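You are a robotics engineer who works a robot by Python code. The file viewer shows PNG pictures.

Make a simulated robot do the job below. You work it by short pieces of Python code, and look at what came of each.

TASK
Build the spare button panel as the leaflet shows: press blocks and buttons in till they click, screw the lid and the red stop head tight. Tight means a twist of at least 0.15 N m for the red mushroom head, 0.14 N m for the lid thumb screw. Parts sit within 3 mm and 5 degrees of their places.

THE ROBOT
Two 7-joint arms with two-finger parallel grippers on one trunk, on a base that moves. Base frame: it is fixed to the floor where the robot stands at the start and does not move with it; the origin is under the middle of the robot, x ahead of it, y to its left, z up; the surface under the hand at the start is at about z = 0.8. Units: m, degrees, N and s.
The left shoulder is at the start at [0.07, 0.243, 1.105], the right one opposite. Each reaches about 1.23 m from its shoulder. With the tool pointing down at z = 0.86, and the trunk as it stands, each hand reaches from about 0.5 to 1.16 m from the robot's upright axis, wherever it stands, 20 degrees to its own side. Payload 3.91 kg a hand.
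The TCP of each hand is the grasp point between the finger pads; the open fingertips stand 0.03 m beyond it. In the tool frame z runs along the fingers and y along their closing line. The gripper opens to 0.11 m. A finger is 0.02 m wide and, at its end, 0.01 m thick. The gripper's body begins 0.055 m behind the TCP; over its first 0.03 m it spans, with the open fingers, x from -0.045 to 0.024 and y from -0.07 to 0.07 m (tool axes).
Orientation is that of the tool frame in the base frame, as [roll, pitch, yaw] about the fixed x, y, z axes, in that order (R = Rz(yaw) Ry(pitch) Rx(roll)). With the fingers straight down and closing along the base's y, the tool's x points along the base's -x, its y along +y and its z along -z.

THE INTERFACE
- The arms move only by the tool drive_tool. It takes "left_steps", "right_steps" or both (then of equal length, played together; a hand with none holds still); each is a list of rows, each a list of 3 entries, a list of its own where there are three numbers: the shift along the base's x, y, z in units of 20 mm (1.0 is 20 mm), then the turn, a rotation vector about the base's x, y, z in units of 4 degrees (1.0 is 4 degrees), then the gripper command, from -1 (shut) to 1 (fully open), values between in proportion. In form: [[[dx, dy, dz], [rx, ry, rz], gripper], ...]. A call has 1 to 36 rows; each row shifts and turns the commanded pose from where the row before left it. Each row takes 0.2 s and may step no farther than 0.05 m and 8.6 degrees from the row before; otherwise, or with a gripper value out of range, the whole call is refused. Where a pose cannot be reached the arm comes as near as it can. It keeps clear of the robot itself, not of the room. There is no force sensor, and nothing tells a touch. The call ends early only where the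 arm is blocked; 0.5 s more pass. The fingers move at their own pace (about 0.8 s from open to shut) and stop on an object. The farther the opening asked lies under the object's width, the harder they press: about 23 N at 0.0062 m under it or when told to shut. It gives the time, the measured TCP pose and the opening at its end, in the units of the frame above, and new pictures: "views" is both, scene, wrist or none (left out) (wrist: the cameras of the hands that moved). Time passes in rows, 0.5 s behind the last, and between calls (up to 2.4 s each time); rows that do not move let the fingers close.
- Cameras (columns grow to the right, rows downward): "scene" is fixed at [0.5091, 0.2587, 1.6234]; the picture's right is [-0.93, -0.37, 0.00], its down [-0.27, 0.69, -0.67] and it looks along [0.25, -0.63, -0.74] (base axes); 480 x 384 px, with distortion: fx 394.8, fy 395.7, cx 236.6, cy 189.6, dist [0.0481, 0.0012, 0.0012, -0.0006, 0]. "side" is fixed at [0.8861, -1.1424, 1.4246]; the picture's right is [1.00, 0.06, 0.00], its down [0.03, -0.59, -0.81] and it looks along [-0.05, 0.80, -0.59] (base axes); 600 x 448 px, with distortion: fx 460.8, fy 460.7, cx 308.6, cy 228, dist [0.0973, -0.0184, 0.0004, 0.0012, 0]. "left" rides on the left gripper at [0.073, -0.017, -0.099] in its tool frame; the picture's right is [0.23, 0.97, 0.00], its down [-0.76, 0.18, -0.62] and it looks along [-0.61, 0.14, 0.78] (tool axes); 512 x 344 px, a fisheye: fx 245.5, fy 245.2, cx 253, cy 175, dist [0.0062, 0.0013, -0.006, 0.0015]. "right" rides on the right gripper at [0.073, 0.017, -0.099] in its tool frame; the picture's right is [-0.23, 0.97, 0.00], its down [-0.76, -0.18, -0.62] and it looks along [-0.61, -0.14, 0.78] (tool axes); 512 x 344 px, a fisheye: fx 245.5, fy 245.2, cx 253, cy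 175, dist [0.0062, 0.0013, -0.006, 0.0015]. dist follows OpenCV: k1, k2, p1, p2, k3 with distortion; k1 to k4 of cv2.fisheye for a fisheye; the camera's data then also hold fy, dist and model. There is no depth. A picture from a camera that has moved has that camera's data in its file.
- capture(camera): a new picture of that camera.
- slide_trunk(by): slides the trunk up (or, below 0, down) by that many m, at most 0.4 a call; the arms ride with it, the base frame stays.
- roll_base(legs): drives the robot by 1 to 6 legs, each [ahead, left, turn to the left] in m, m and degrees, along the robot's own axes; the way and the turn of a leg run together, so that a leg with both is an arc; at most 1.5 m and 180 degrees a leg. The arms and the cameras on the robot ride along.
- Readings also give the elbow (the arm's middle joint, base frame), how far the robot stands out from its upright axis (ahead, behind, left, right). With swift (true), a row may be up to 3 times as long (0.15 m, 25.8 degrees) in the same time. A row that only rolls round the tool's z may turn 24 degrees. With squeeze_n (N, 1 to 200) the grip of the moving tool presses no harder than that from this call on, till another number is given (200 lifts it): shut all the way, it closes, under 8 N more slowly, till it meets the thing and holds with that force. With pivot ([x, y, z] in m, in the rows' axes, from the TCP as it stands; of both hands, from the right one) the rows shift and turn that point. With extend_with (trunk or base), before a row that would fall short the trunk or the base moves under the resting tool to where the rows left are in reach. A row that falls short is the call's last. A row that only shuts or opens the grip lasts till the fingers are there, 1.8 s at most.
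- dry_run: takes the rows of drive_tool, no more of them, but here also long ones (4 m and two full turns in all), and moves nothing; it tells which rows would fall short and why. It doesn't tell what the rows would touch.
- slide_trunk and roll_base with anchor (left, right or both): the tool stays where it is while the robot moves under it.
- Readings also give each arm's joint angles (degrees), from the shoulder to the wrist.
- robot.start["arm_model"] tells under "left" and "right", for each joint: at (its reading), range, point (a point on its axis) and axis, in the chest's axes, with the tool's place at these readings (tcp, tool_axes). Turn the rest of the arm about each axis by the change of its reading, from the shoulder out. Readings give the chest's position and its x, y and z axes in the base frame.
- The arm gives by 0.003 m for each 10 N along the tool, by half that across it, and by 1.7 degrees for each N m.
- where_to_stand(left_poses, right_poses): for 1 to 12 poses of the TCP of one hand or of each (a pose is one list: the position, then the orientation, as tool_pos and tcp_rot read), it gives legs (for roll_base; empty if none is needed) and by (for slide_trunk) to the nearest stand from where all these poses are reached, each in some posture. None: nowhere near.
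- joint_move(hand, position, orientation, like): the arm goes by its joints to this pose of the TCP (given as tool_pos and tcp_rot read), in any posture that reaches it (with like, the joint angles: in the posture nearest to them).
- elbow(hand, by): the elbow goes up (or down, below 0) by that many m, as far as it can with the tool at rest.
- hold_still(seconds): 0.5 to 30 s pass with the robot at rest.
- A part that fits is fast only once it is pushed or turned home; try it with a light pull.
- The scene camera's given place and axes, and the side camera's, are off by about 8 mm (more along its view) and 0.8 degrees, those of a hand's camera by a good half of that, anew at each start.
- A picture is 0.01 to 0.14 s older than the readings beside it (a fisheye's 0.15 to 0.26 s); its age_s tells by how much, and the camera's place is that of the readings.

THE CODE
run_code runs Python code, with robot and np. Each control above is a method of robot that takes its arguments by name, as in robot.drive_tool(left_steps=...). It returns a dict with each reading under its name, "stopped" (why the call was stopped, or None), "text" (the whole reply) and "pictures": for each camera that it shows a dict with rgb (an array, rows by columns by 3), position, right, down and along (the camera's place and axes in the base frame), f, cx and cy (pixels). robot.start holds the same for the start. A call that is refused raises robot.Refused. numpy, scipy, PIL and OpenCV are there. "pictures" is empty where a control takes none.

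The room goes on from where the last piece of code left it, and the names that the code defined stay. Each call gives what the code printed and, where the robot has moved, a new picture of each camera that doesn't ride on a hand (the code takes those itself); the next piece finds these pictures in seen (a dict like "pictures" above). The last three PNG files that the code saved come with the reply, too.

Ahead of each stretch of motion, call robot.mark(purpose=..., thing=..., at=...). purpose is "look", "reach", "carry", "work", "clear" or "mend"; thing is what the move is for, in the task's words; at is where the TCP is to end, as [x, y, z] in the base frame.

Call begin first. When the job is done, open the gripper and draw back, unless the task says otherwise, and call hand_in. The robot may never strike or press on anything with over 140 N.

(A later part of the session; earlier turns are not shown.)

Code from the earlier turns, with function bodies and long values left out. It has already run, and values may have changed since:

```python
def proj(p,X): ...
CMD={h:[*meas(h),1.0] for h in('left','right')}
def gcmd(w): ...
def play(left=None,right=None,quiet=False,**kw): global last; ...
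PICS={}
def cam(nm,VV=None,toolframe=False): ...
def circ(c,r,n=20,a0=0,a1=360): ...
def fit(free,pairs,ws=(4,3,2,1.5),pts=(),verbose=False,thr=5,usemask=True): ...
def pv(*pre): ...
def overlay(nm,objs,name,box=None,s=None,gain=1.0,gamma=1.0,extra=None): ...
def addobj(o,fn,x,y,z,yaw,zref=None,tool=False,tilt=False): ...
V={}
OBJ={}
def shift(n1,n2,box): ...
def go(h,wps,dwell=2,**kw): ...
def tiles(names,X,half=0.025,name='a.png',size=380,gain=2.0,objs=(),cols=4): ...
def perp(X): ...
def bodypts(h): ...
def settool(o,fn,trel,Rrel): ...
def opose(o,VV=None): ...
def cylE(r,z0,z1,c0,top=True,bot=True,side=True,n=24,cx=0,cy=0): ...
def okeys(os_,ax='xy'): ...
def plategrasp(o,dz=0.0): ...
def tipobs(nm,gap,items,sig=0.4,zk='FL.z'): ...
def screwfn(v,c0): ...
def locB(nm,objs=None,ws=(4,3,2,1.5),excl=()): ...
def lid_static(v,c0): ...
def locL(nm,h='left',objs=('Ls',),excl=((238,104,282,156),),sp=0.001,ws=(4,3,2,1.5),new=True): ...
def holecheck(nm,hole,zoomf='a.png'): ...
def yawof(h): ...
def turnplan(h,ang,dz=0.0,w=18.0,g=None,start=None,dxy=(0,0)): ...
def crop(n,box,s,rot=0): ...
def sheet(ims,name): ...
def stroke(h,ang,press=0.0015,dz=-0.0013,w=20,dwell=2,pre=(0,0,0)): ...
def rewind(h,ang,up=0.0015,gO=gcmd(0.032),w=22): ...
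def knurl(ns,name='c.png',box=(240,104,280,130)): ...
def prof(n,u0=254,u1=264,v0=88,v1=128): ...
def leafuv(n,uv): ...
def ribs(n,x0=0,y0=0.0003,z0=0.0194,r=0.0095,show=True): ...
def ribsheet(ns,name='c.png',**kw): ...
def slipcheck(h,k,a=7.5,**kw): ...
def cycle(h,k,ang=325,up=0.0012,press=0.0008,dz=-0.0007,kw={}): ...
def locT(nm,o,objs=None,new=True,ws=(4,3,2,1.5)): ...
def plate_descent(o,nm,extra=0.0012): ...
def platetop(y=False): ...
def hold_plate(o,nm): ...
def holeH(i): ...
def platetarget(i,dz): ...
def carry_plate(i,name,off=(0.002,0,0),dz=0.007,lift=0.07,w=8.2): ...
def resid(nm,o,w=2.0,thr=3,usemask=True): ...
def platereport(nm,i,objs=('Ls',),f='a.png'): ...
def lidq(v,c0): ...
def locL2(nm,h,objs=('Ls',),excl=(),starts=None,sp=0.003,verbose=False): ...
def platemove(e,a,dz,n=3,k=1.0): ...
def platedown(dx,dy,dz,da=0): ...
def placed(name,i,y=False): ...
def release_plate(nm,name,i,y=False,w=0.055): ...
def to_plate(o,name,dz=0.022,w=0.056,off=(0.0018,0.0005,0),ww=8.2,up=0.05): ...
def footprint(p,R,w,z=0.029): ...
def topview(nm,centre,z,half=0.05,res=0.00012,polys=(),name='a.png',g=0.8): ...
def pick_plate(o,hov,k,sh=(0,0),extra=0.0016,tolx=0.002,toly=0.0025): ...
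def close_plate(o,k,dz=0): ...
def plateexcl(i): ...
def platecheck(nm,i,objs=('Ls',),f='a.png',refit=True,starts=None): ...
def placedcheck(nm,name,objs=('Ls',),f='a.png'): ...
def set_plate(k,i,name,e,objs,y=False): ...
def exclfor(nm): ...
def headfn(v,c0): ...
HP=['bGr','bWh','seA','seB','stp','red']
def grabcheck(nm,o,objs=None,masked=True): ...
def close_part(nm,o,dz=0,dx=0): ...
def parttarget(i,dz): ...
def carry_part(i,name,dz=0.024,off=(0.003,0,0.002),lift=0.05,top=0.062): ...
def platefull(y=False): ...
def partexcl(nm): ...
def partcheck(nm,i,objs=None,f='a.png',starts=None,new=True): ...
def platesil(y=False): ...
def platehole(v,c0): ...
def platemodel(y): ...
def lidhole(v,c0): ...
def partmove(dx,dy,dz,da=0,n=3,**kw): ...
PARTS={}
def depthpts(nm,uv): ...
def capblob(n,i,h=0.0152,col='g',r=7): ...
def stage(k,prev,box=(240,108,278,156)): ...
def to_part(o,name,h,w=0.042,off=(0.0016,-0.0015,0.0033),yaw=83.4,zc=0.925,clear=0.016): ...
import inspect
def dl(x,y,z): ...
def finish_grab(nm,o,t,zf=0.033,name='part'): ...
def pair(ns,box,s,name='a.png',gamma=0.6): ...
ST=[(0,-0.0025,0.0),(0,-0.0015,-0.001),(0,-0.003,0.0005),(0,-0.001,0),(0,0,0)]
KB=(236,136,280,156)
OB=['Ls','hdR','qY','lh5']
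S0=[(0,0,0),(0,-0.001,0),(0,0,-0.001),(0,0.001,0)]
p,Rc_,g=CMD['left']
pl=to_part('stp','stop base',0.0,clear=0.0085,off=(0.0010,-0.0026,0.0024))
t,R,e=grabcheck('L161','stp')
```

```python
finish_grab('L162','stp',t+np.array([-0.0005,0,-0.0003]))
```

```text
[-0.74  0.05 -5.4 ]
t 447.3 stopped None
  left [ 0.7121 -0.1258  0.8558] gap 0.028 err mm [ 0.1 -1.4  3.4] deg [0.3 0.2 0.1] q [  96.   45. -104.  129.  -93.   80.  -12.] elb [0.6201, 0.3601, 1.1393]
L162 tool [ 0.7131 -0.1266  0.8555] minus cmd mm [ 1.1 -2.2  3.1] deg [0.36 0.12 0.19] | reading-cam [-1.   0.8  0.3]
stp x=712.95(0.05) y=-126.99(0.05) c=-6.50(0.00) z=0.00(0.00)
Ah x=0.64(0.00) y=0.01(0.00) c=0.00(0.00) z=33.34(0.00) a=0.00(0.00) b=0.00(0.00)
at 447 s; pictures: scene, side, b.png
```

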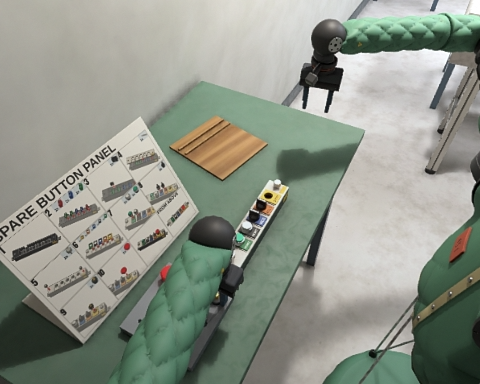

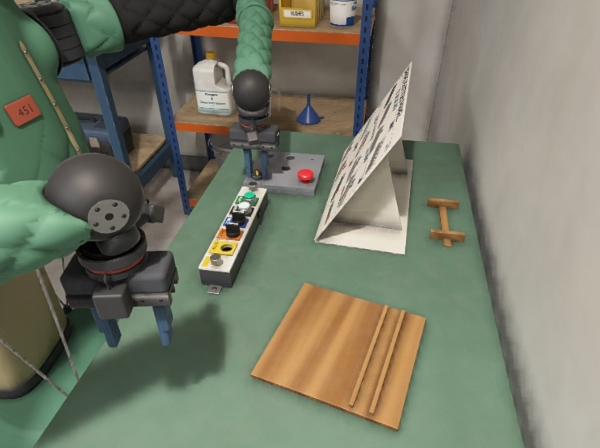

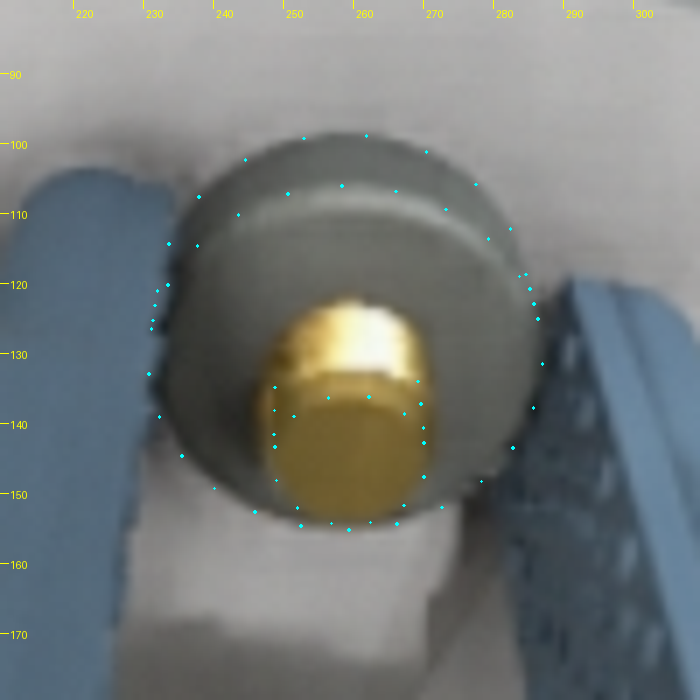

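```python
V['Ah.y']=0.00015
pl=carry_part(5,'stop base',off=(-0.0005,-0.0023,0.0027),dz=0.016,top=0.08)
c3=holeH(4)[0]
print(np.round([[np.linalg.norm((x[0]-c3)[:2])*1e3,(x[0][2]+0.0026-0.0454-0.8742)*1e3] for x in pl],1).tolist())
assert all((x[0][2]+0.0026-0.0454-0.8742)>0.006 or np.linalg.norm((x[0]-c3)[:2])>0.026 for x in pl)
play(left=pl)
OB=['Ls','hdR','qY']
e,a=partcheck('L163',5,OB,starts=ST)
```

```text
20 [[-0.0, 0.0, 0.0071], [-0.0, -0.0004, 0.0183], [-0.0002, -0.0038, 0.037], [-0.0006, -0.014, 0.0656]]
min hand-leaflet 0.139 hand-wall 0.456 forearm axis-leaflet 0.290 lowest 0.830 elbow z 1.142 ikerr 0.0000 [ 97.   9. -98. 110. -86.  81.   4.]
[[275.9, -57.5], [275.5, -46.3], [272.2, -27.6], [261.9, 1.0], [233.3, 15.7], [200.7, 16.2], [167.1, 16.7], [133.5, 17.2], [99.8, 17.7], [66.2, 18.1], [32.7, 18.6], [3.1, 19.1], [18.1, 15.5], [27.6, 6.5], [32.1, -2.3], [35.5, -9.7], [38.5, -16.2], [41.0, -21.8], [41.0, -21.8], [41.0, -21.8]]
t 451.4 stopped None
  left [ 0.6998 -0.4416  0.897 ] gap 0.0276 err mm [ 1.1 -0.6  1.8] deg [0.  0.1 0.4] q [ 97.  10. -98. 111. -86.  81.   5.] elb [0.7463, 0.0567, 1.1721]
[(60, 97, [699.3, -443.3, 897.7]), (60, 97, [699.3, -443.4, 897.7]), (60, 97, [699.3, -443.4, 897.7])]
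L163 tool [ 0.6993 -0.4433  0.8977] minus cmd mm [ 0.7 -2.4  2.5] deg [0.07 0.08 0.43] | reading-cam [ 0.5  1.7 -0.7]
part foot minus place, mm [ 1.12  0.09 15.77] deg [-0.29 -0.07  0.43]
at 451 s; pictures: scene, side, a.png
```

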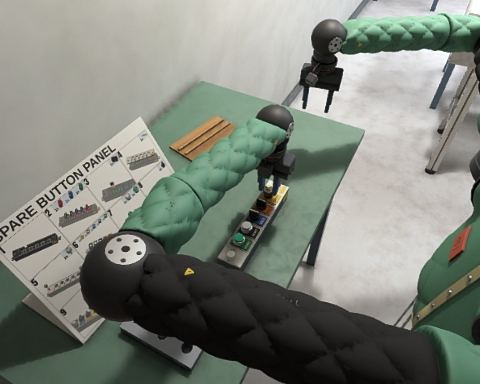

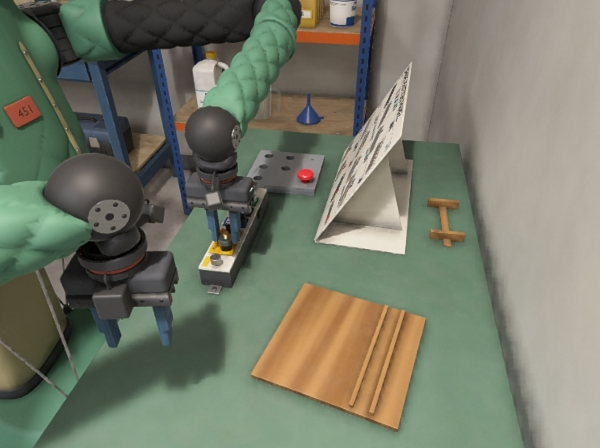

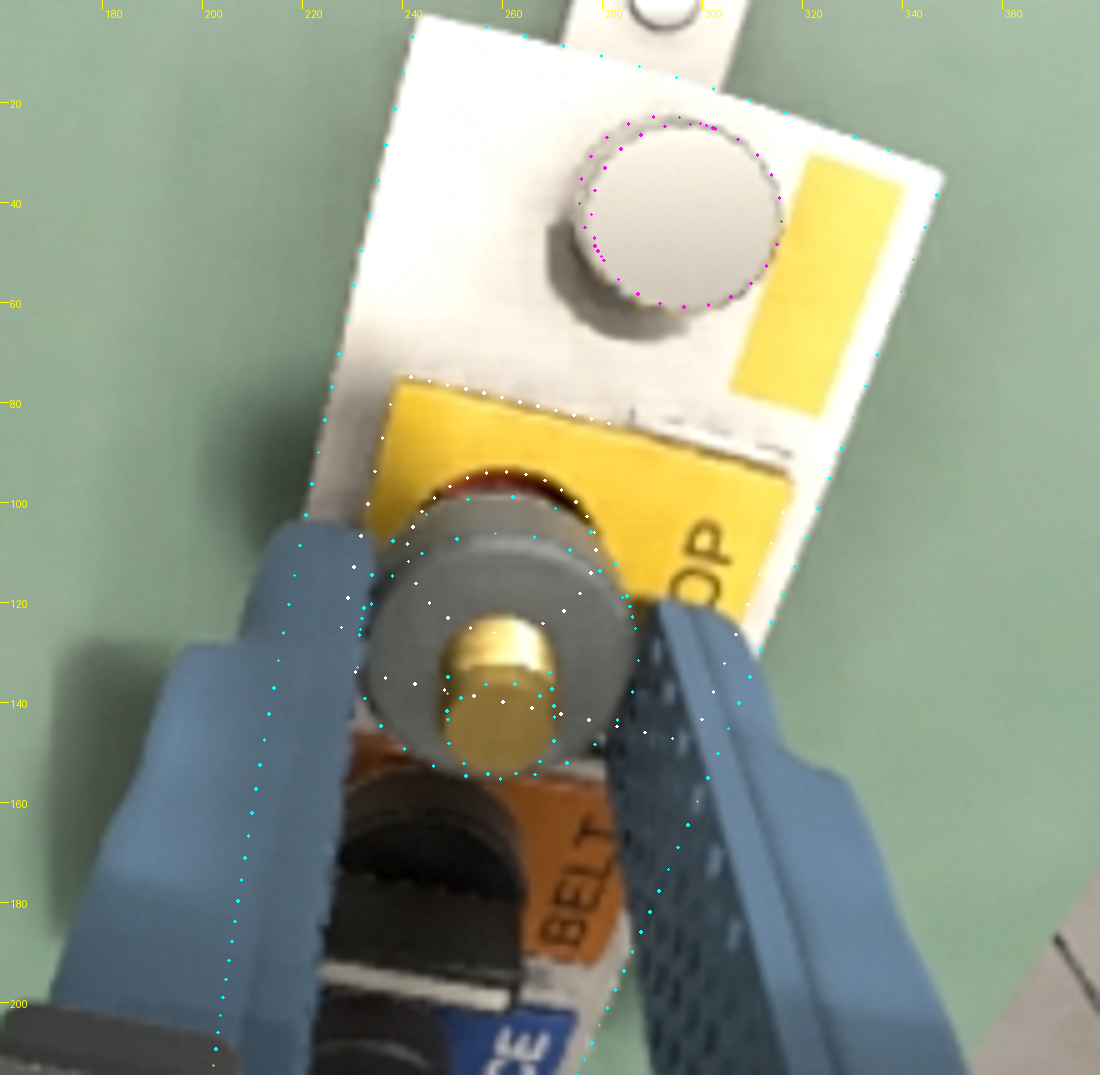

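```python
partmove(-0.0008,0.0001,-0.0021,n=2)
e,a=partcheck('L164',5,OB,starts=ST)
```

```text
t 452.3 stopped None
  left [ 0.6969 -0.4409  0.8955] gap 0.0276 err mm [-1.  -0.1  2.4] deg [0.  0.1 0.4] q [ 97.  10. -98. 111. -86.  81.   5.] elb [0.7454, 0.0542, 1.1707]
[(63, 100, [697.3, -443.0, 895.6]), (63, 100, [697.3, -443.0, 895.6]), (63, 100, [697.3, -443.0, 895.6])]
L164 tool [ 0.6973 -0.443   0.8956] minus cmd mm [-0.6 -2.2  2.4] deg [0.1  0.08 0.48] | reading-cam [-0.4  2.1 -0.1]
part foot minus place, mm [-0.98  0.28 13.63] deg [-0.25 -0.07  0.47]
at 452 s; pictures: scene, side, a.png
```

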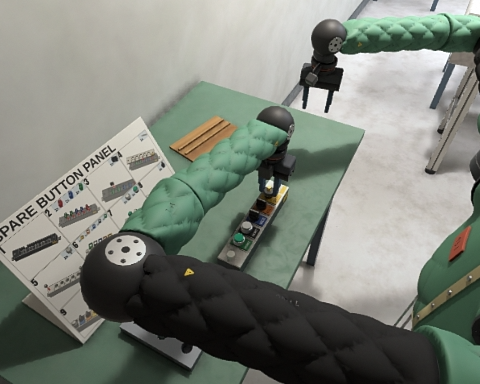

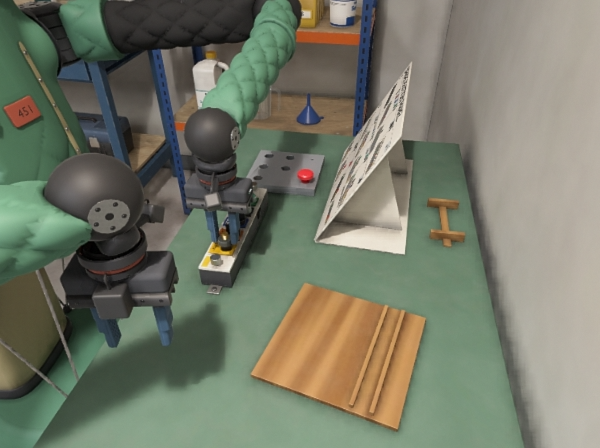

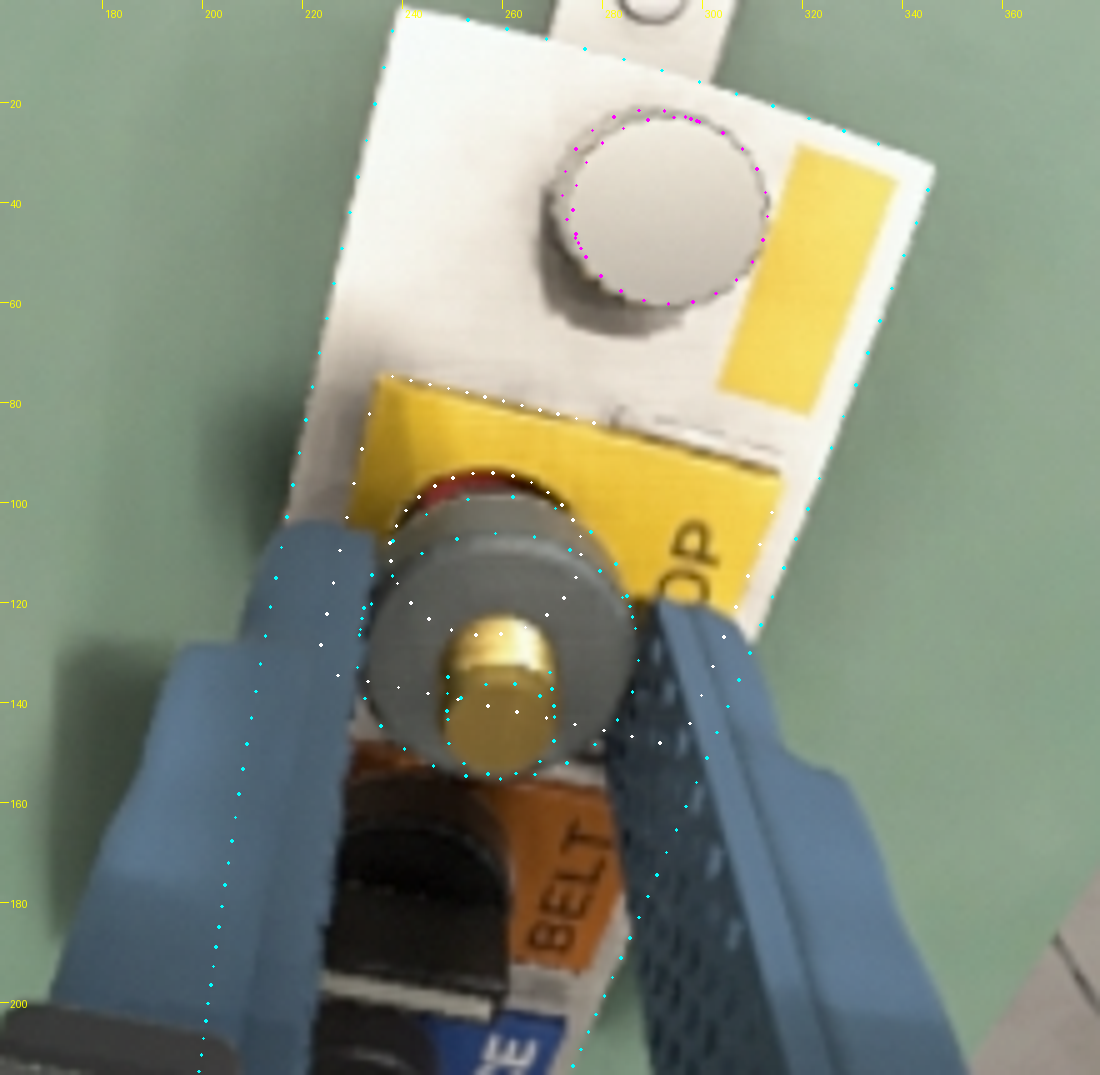

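```python
p,Rc_,g=CMD['left']
pl=[(p+dl(0.7,-0.1,-0.5),Rc_,g),(p+dl(0.7,-0.1,-2.2),Rc_,g),(p+dl(0.7,-0.1,-4.0),Rc_,g),(p+dl(0.7,0,-6.2),Rc_,g),(p+dl(0.7,0,-8.4),Rc_,g)]
play(left=pl+[pl[-1]]*2)
KB=(244,118,274,152)
e,a=partcheck('L165',5,OB,starts=ST); print(shift('L164','L165',KB))
```

```text
t 453.8 stopped None
  left [ 0.6982 -0.4411  0.8888] gap 0.0276 err mm [-0.4 -0.2  4.1] deg [0.  0.1 0.4] q [ 97.  10. -99. 111. -87.  80.   5.] elb [0.7465, 0.0528, 1.164]
[(54, 97, [698.3, -443.6, 887.0]), (54, 97, [698.3, -443.6, 887.0]), (53, 96, [698.3, -443.5, 886.9])]
L165 tool [ 0.6983 -0.4436  0.887 ] minus cmd mm [-0.3 -2.7  2.2] deg [0.09 0.1  0.44] | reading-cam [-0.1  2.5  1.8]
part foot minus place, mm [ 0.07 -0.25  5.03] deg [-0.26 -0.05  0.44]
(0.9976, array([0.071 , 0.0555], dtype=float32))
at 454 s; pictures: scene, side, a.png
```

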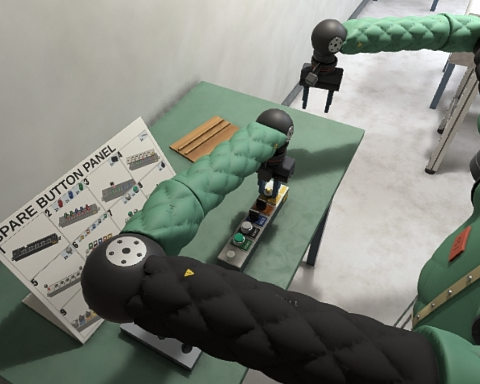

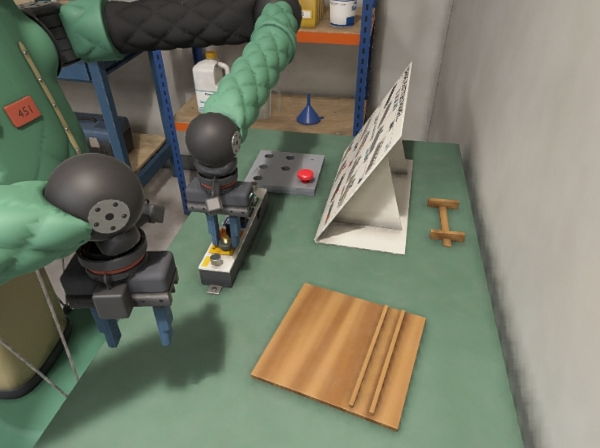

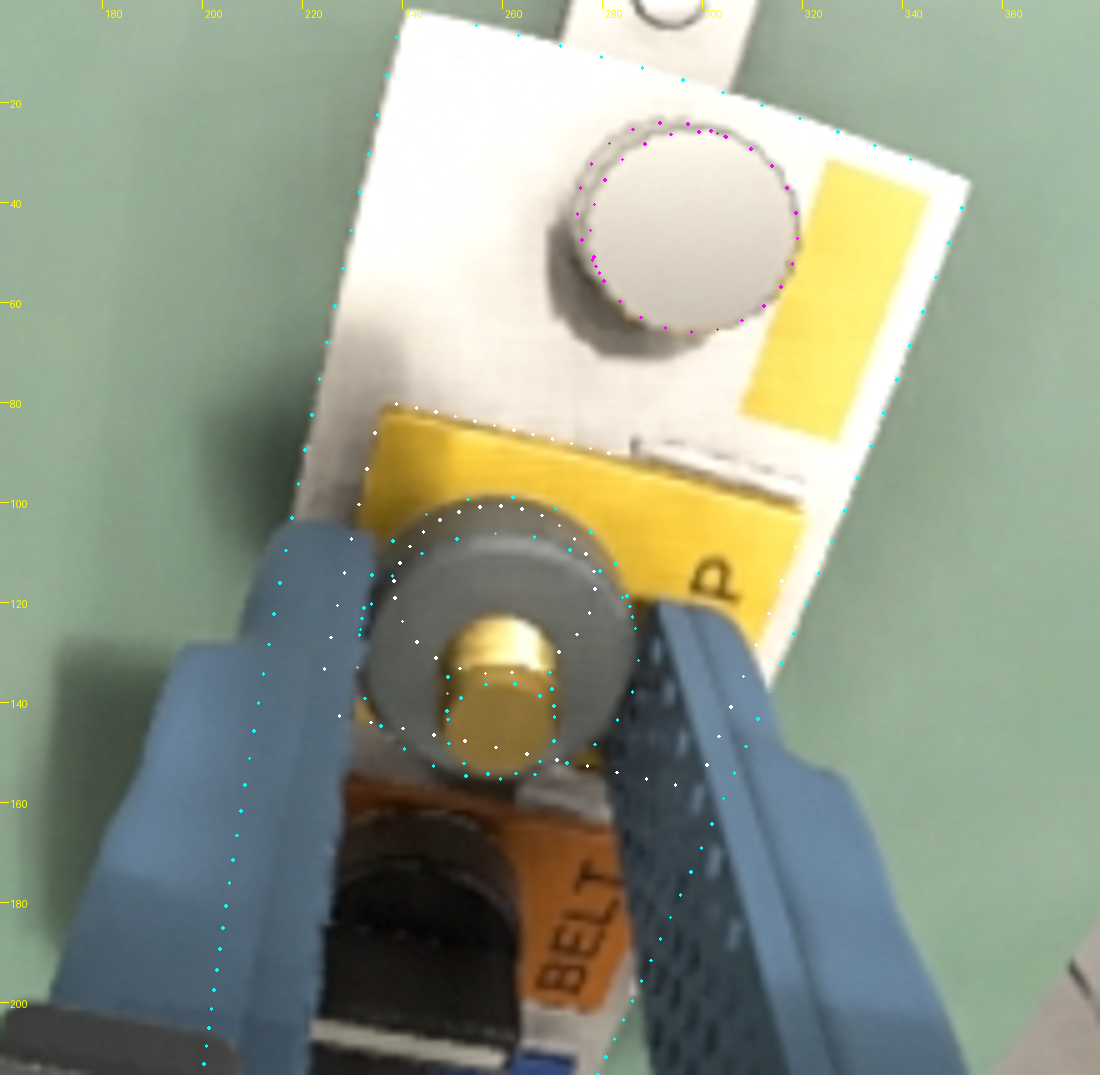

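```python
p,Rc_,g=CMD['left']
robot.mark(purpose='work',thing='stop base',at=[float(p[0]),float(p[1]),0.882])
go('left',[(np.r_[(p+dl(0,0.2,0))[:2],0.8728],None,None)],n=7)
x=stage('L166','L165',box=KB)
e,a=partcheck('L166',5,OB,new=False,starts=S0)
```

```text
t 455.7 stopped None
  left [ 0.6984 -0.4416  0.883 ] gap 0.0278 err mm [-0.2 -0.9 10.2] deg [-0.1  0.2  0.4] q [  97.   10. -100.  110.  -87.   80.    5.] elb [0.746, 0.0526, 1.1638]
rel L165 L166 mm [ 0.02 -0.3  -4.11] deg [-0.05  0.76 -0.02] n 61 med 0.505
  part in hand px (0.9846, array([0.317 , 1.3338], dtype=float32)) cmd z 0.8728 z now 0.8829
[(51, 91, [698.3, -443.7, 881.7]), (41, 84, [698.6, -442.0, 882.2]), (41, 86, [698.8, -440.2, 882.1])]
L166 tool [ 0.6983 -0.4437  0.8817] minus cmd mm [-0.3 -3.1  8.9] deg [-0.    0.27  0.42] | reading-cam [0.1 2.1 1.3]
part foot minus place, mm [ 0.01 -0.48 -0.26] deg [-0.38  0.11  0.42]
at 456 s; pictures: scene, side, a.png
```

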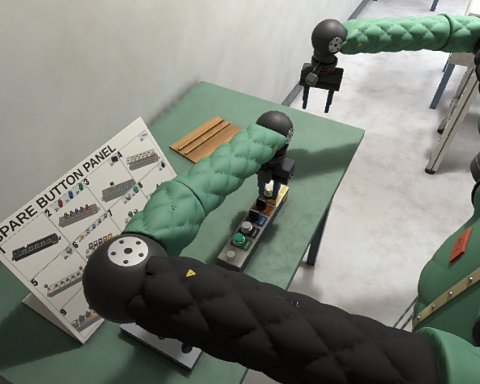

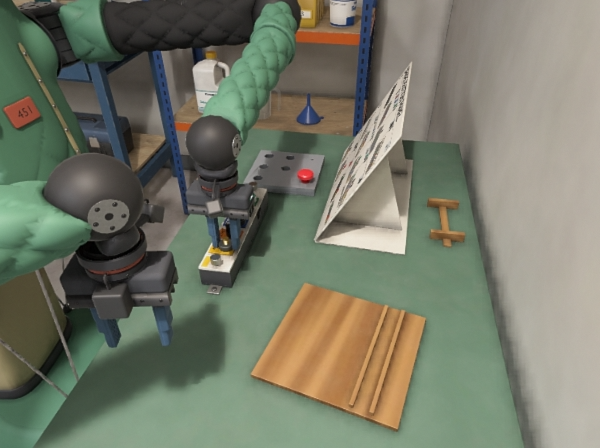

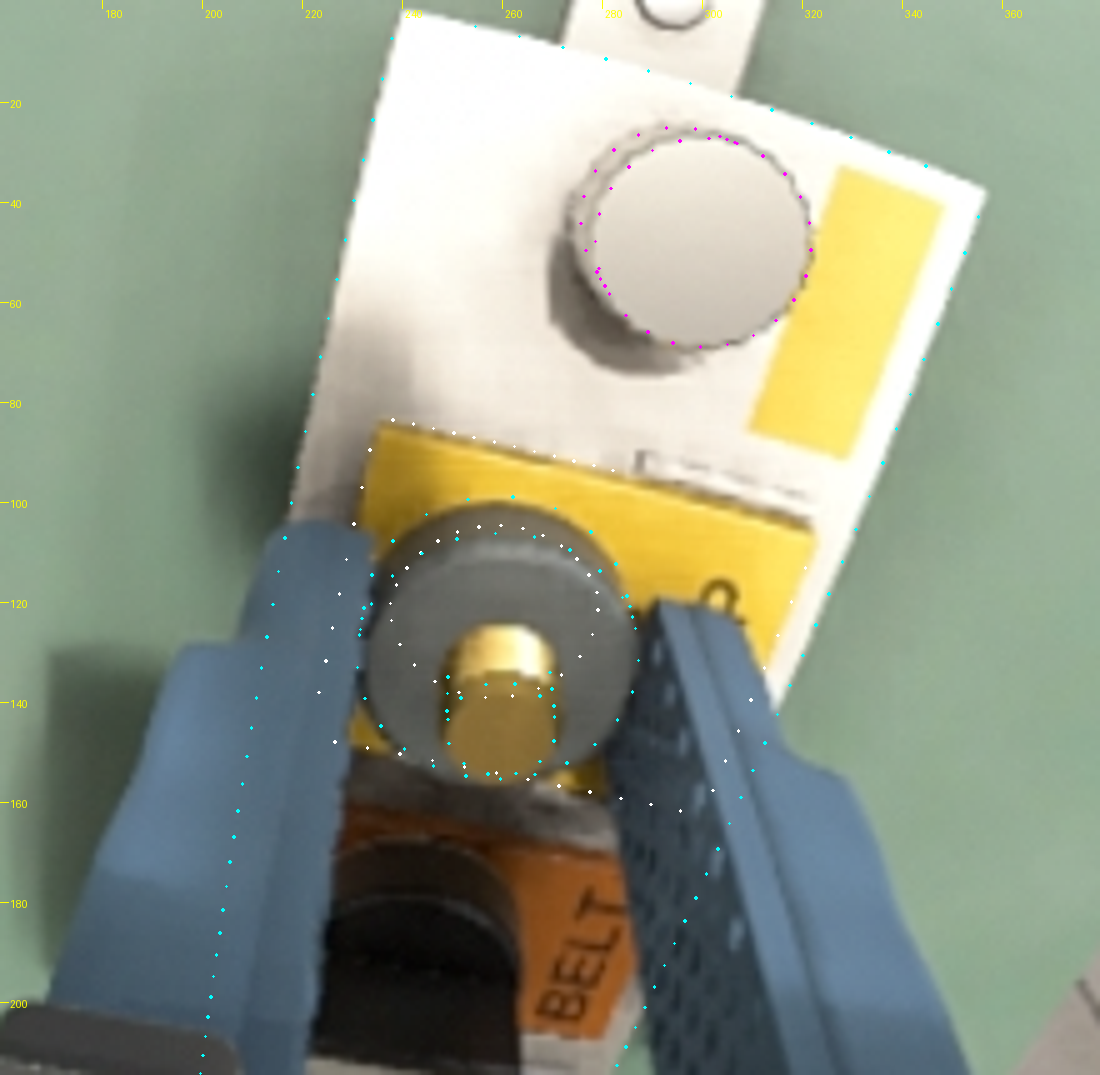

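```python
p,Rc_,g=CMD['left']
go('left',[(np.r_[p[:2],0.8814],None,None)],n=6)
x=stage('L167','L166',box=KB)
e,a=partcheck('L167',5,OB,new=False,starts=S0)
print(' wrist',shift('sd166','sd167',(190,130,235,200)))
```

```text
t 457.4 stopped None
  left [ 0.6983 -0.4416  0.883 ] gap 0.0278 err mm [-0.3 -0.9  1.6] deg [0.  0.2 0.4] q [ 97.  10. -99. 111. -87.  80.   5.] elb [0.7448, 0.0559, 1.1625]
rel L166 L167 mm [ 0.01 -0.02  0.06] deg [ 0.12 -0.02 -0.03] n 101 med 0.081
  part in hand px (0.9995, array([-0.041 , -0.0137], dtype=float32)) cmd z 0.8814 z now 0.8817
[(48, 91, [698.3, -443.6, 881.7]), (42, 89, [698.6, -442.0, 882.2]), (39, 92, [698.5, -442.2, 882.3])]
L167 tool [ 0.6983 -0.4436  0.8817] minus cmd mm [-0.3 -2.9  0.3] deg [0.06 0.25 0.44] | reading-cam [0.  2.  1.3]
part foot minus place, mm [-0.01 -0.3  -0.26] deg [-0.31  0.1   0.44]
 wrist (0.9895, array([-0.2443,  0.0378], dtype=float32))
at 457 s; pictures: scene, side, a.png
```

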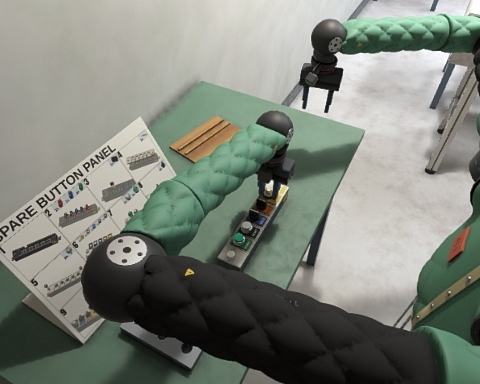

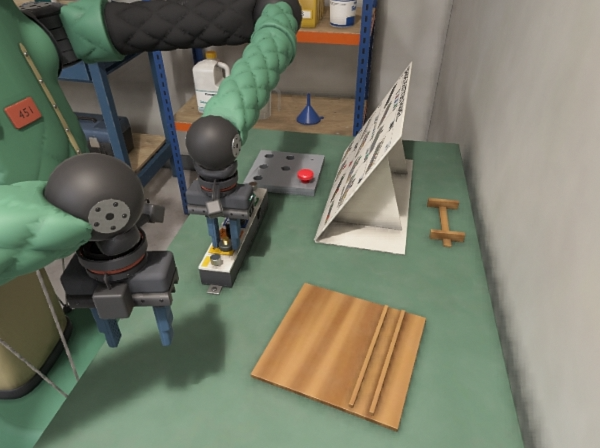

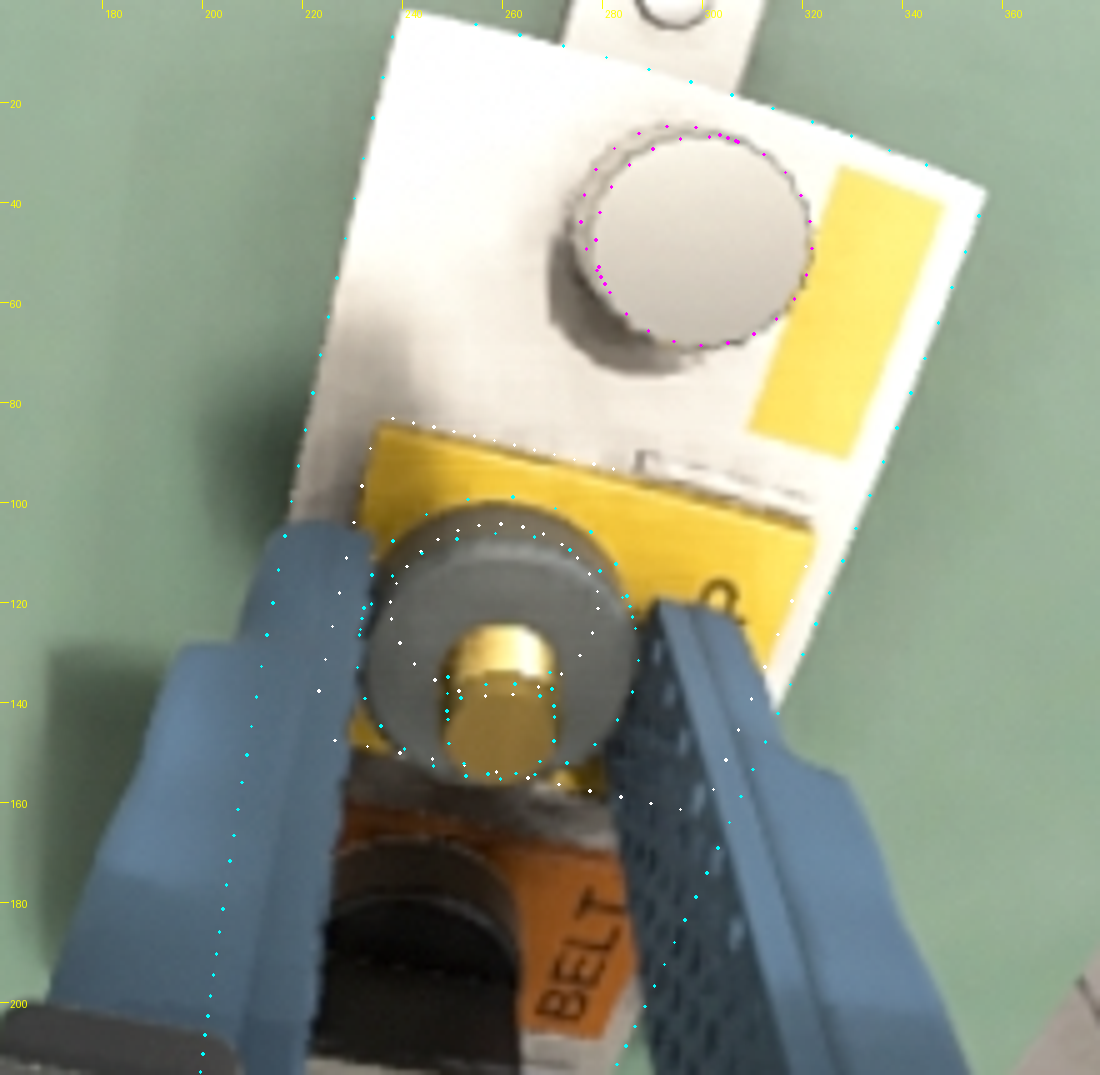

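```python
p,Rc_,g=CMD['left']
robot.mark(purpose='clear',thing='stop base',at=[float(x) for x in p])
play(left=[(p,Rc_,gcmd(0.054))])
x=stage('L168','L167',box=KB)
e,a=partcheck('L168',5,OB,new=False,starts=[(0,0,0),(0,-0.001,0),(0,0,0.001),(0,0.001,0)])
print('side stud',shift('sd167','sd168',(221,232,231,248)),' wrist',shift('sd167','sd168',(190,130,235,200)))
tiles(['L144','L145','L161','L134','L135','L3','L1','sd168'],opose('red')[0]+[0,0,0.014],half=0.032,name='b.png',size=350,gain=1.15)
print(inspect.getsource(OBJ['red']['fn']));pv('red');pv('Rd')
```

```text
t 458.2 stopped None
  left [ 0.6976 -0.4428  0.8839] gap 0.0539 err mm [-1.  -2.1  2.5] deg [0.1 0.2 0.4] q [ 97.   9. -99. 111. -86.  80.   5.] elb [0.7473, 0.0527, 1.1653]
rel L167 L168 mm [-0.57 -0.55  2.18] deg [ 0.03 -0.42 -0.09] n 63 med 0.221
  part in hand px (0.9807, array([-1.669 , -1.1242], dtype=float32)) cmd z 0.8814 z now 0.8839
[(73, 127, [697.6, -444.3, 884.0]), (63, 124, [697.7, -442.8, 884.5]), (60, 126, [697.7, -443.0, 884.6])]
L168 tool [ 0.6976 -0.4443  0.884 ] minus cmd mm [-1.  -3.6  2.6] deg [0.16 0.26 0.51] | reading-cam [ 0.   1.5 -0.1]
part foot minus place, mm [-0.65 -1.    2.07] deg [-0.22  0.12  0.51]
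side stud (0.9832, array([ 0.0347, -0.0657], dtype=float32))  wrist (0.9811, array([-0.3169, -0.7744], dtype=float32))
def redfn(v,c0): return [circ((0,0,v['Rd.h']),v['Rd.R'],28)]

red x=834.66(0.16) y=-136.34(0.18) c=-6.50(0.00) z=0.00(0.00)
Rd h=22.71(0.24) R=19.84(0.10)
at 458 s; pictures: scene, side, a.png, b.png
```

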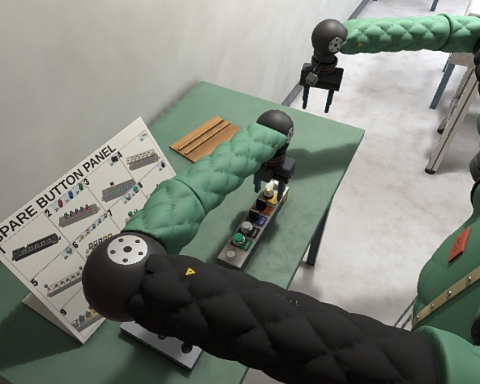

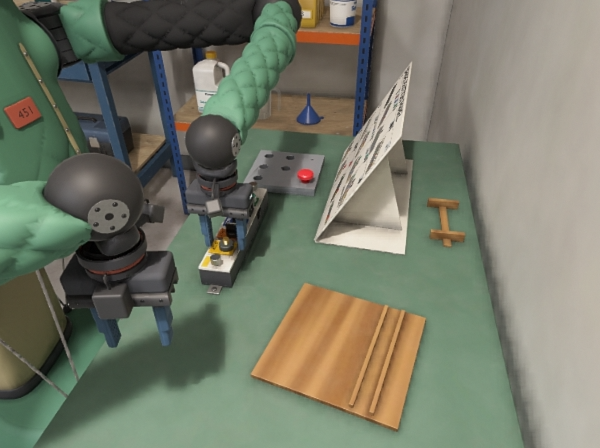

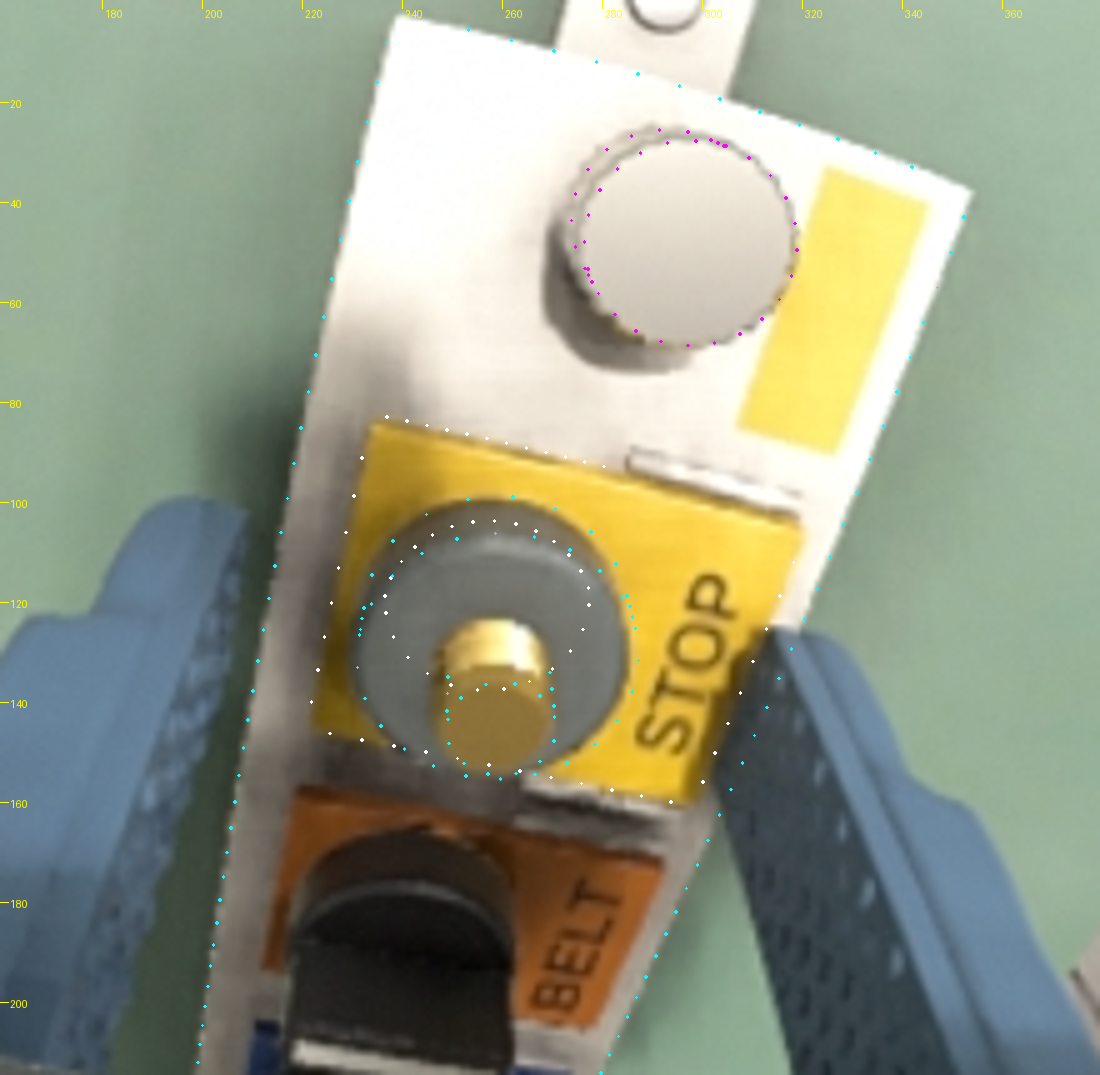

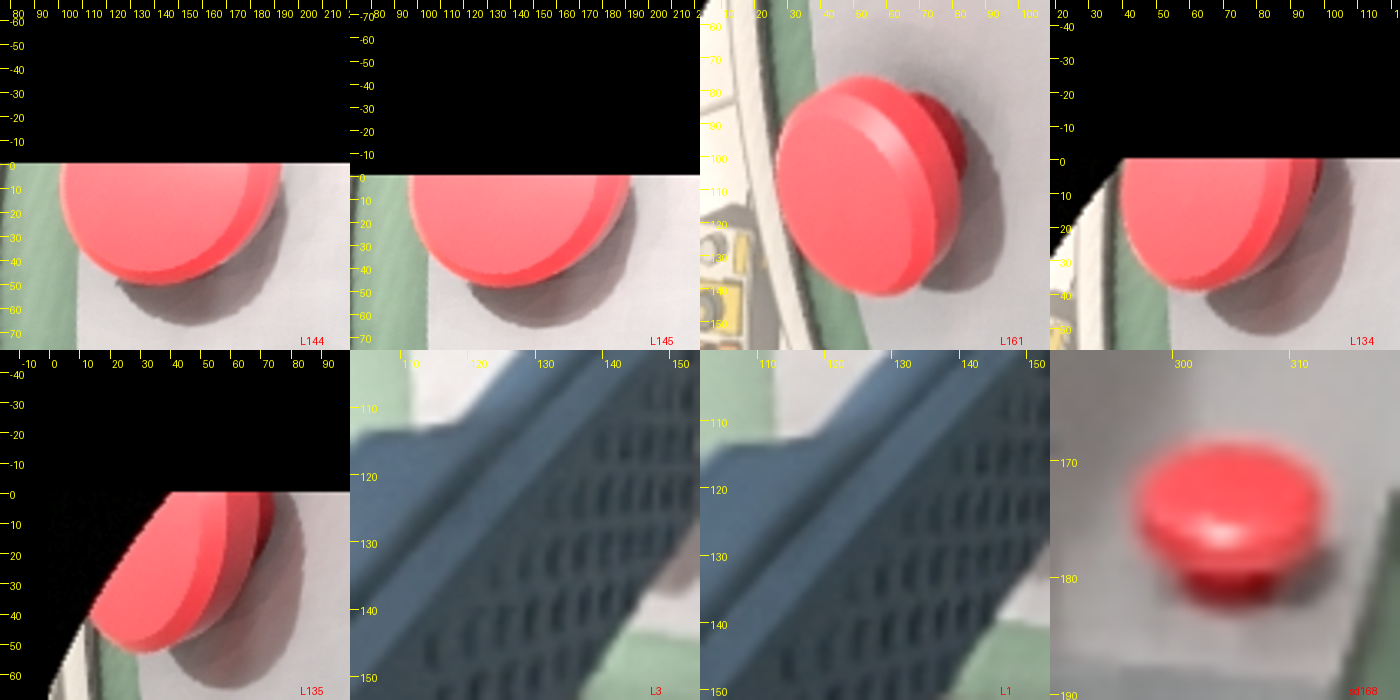

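```python
PARTS[5]=0.0228; HP.remove('stp')
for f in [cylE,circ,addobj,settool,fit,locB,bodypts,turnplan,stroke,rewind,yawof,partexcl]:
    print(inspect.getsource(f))
print(OBJ['red'], OBJ['iG'] if 'iG' in OBJ else None)
overlay('L161',['red'],'a.png',(15,60,115,160),9)
print([(n,np.round(proj(cam(n),opose('red')[0]+[0,0,0.02])[0])) for n in PICS if n[0]=='L' and 0<proj(cam(n),opose('red')[0]+[0,0,0.02])[0][0]<512 and 0<proj(cam(n),opose('red')[0]+[0,0,0.02])[0][1]<344 and np.linalg.norm(cam(n)['position']-opose('red')[0])<0.3])
```

```text
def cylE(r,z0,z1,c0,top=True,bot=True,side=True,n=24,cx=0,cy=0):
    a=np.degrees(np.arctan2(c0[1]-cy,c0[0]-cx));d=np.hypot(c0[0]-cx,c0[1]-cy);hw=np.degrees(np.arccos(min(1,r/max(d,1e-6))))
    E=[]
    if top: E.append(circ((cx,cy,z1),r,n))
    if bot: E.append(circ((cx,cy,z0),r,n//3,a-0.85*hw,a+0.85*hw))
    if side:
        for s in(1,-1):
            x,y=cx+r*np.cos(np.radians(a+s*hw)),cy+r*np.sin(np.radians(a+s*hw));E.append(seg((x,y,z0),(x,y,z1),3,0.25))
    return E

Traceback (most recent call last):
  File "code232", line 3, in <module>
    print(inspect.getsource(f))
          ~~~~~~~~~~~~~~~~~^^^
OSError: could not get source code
at 458 s; pictures: none, as the robot has not moved
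```

```python
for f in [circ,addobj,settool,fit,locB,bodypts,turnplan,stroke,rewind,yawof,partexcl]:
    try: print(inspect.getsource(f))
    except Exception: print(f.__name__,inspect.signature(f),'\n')
print(OBJ['red'], OBJ['iG'] if 'iG' in OBJ else None)
overlay('L161',['red'],'a.png',(15,60,115,160),9)
print([(n,np.round(proj(cam(n),opose('red')[0]+[0,0,0.02])[0]).tolist()) for n in PICS if n[0]=='L' and 0<proj(cam(n),opose('red')[0]+[0,0,0.02])[0][0]<512 and 0<proj(cam(n),opose('red')[0]+[0,0,0.02])[0][1]<344 and np.linalg.norm(cam(n)['position']-opose('red')[0])<0.3])
```

```text
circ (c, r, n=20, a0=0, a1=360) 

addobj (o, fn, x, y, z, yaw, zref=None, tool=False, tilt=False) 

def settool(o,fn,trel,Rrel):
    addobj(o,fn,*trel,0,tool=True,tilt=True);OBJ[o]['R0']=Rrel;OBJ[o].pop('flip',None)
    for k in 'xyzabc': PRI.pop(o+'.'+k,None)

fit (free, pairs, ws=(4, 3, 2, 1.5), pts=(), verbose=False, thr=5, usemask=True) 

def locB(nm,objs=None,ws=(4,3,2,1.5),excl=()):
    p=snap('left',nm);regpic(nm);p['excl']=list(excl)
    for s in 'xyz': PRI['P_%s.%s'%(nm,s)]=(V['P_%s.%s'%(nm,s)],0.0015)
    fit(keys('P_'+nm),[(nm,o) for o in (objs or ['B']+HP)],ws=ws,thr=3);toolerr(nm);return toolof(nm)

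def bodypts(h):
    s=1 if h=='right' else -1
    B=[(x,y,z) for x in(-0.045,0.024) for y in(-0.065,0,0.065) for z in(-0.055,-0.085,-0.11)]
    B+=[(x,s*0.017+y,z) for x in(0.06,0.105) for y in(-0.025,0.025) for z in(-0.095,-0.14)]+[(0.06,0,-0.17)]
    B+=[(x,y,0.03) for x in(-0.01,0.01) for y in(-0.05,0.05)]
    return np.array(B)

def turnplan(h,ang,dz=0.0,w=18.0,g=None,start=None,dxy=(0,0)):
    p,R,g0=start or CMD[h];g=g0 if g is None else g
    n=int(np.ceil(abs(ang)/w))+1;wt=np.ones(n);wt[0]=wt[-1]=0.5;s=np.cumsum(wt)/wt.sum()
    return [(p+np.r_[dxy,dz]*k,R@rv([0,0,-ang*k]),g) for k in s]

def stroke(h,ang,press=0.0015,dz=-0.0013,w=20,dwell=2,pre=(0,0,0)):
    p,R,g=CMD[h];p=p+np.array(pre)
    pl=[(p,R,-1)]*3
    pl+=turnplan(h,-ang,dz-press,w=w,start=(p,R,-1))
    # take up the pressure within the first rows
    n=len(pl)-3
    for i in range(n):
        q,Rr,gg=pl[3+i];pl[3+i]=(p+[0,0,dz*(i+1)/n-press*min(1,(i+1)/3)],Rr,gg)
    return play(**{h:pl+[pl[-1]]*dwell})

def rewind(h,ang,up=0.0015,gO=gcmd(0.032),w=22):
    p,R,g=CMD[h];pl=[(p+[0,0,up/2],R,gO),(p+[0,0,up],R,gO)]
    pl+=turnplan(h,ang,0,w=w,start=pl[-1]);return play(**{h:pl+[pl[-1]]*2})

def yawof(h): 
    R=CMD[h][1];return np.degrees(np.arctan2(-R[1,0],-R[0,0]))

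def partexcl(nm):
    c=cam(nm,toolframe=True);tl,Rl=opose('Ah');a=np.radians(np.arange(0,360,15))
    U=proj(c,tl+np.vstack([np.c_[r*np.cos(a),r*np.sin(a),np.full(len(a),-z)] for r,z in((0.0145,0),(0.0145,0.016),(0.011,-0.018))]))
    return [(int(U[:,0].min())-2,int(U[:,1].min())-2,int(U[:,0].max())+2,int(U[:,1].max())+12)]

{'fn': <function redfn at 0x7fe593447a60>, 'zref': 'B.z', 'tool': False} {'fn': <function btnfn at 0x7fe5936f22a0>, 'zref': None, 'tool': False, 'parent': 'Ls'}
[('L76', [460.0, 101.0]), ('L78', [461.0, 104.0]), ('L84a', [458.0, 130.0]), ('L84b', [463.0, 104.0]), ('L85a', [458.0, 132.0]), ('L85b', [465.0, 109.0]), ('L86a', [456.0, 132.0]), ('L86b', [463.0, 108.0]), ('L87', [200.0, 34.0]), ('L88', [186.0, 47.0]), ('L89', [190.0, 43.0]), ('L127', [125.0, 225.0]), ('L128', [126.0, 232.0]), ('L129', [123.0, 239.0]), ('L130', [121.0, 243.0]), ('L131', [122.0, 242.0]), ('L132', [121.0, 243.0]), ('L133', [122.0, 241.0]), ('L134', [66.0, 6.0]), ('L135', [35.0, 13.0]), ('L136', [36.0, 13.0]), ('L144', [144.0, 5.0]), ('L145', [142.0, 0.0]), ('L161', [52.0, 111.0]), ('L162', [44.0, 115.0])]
at 458 s; pictures: a.png
```

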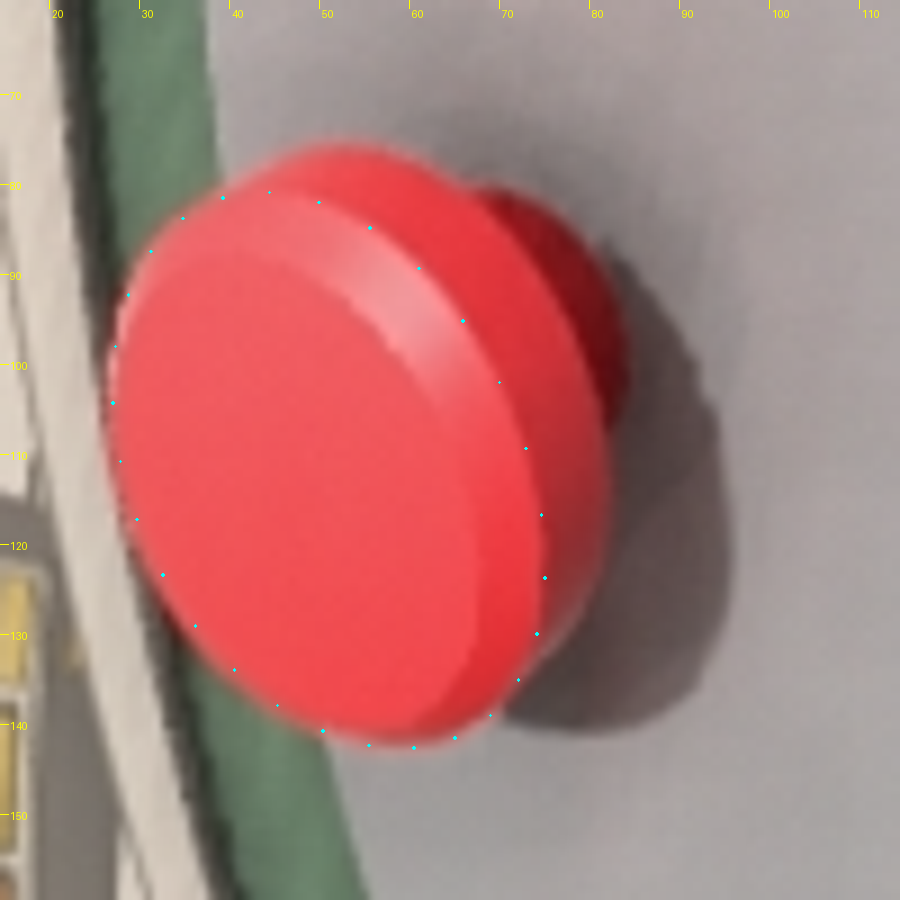

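```python
def redfn2(v,c0):
    E=cylE(v['Rd.R'],v['Rd.h1'],v['Rd.h'],c0,n=28)
    E.append(circ((0,0,v['Rd.h3']),v['Rd.Rt'],24))
    if v.get('neck',True) and not NONECK[0]:
        a=np.degrees(np.arctan2(c0[1],c0[0]));d=np.hypot(c0[0],c0[1])
        # neck foot visible only if the camera is low enough
        if (v['Rd.R']-v['Rd.rn'])/v['Rd.h1']<0.85*(d-v['Rd.R'])/(c0[2]-v['Rd.h1']): E.append(circ((0,0,0),v['Rd.rn'],7,a-35,a+35))
    return E
NONECK=[False]
V.update({'Rd.h1':0.0145,'Rd.h3':0.0257,'Rd.Rt':0.017,'Rd.rn':0.011})
OBJ['red']['fn']=redfn2
ns=['L161','L162','L144','L145','L134','L135','L87','L88','L89']
fit(['Rd.h1','Rd.h3','Rd.Rt','Rd.rn'],[(n,'red') for n in ['L161','L162']],ws=(3,2,1.5),thr=2,usemask=False);pv('Rd')
fit(['Rd.h1','Rd.h3','Rd.Rt','Rd.rn','Rd.h','Rd.R','red.x','red.y'],[(n,'red') for n in ['L161','L162','L144','L145','L134','L135']],ws=(2,1.5),thr=2,usemask=False);pv('Rd');pv('red')
tiles(['L161','L162','L144','L134','L87','L89','L127','sd168'],opose('red')[0]+[0,0,0.014],half=0.03,name='a.png',size=380,gain=1.0,objs=['red'])
```

```text
Rd h=22.71(0.24) R=19.84(0.10) h1=14.78(0.10) h3=25.96(0.06) Rt=16.97(0.05) rn=11.35(0.09)
Rd h=22.94(0.08) R=20.00(0.03) h1=15.04(0.12) h3=25.94(0.08) Rt=16.99(0.03) rn=11.36(0.09)
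red x=834.69(0.06) y=-136.45(0.03) c=-6.50(0.00) z=0.00(0.00)
at 458 s; pictures: a.png
```

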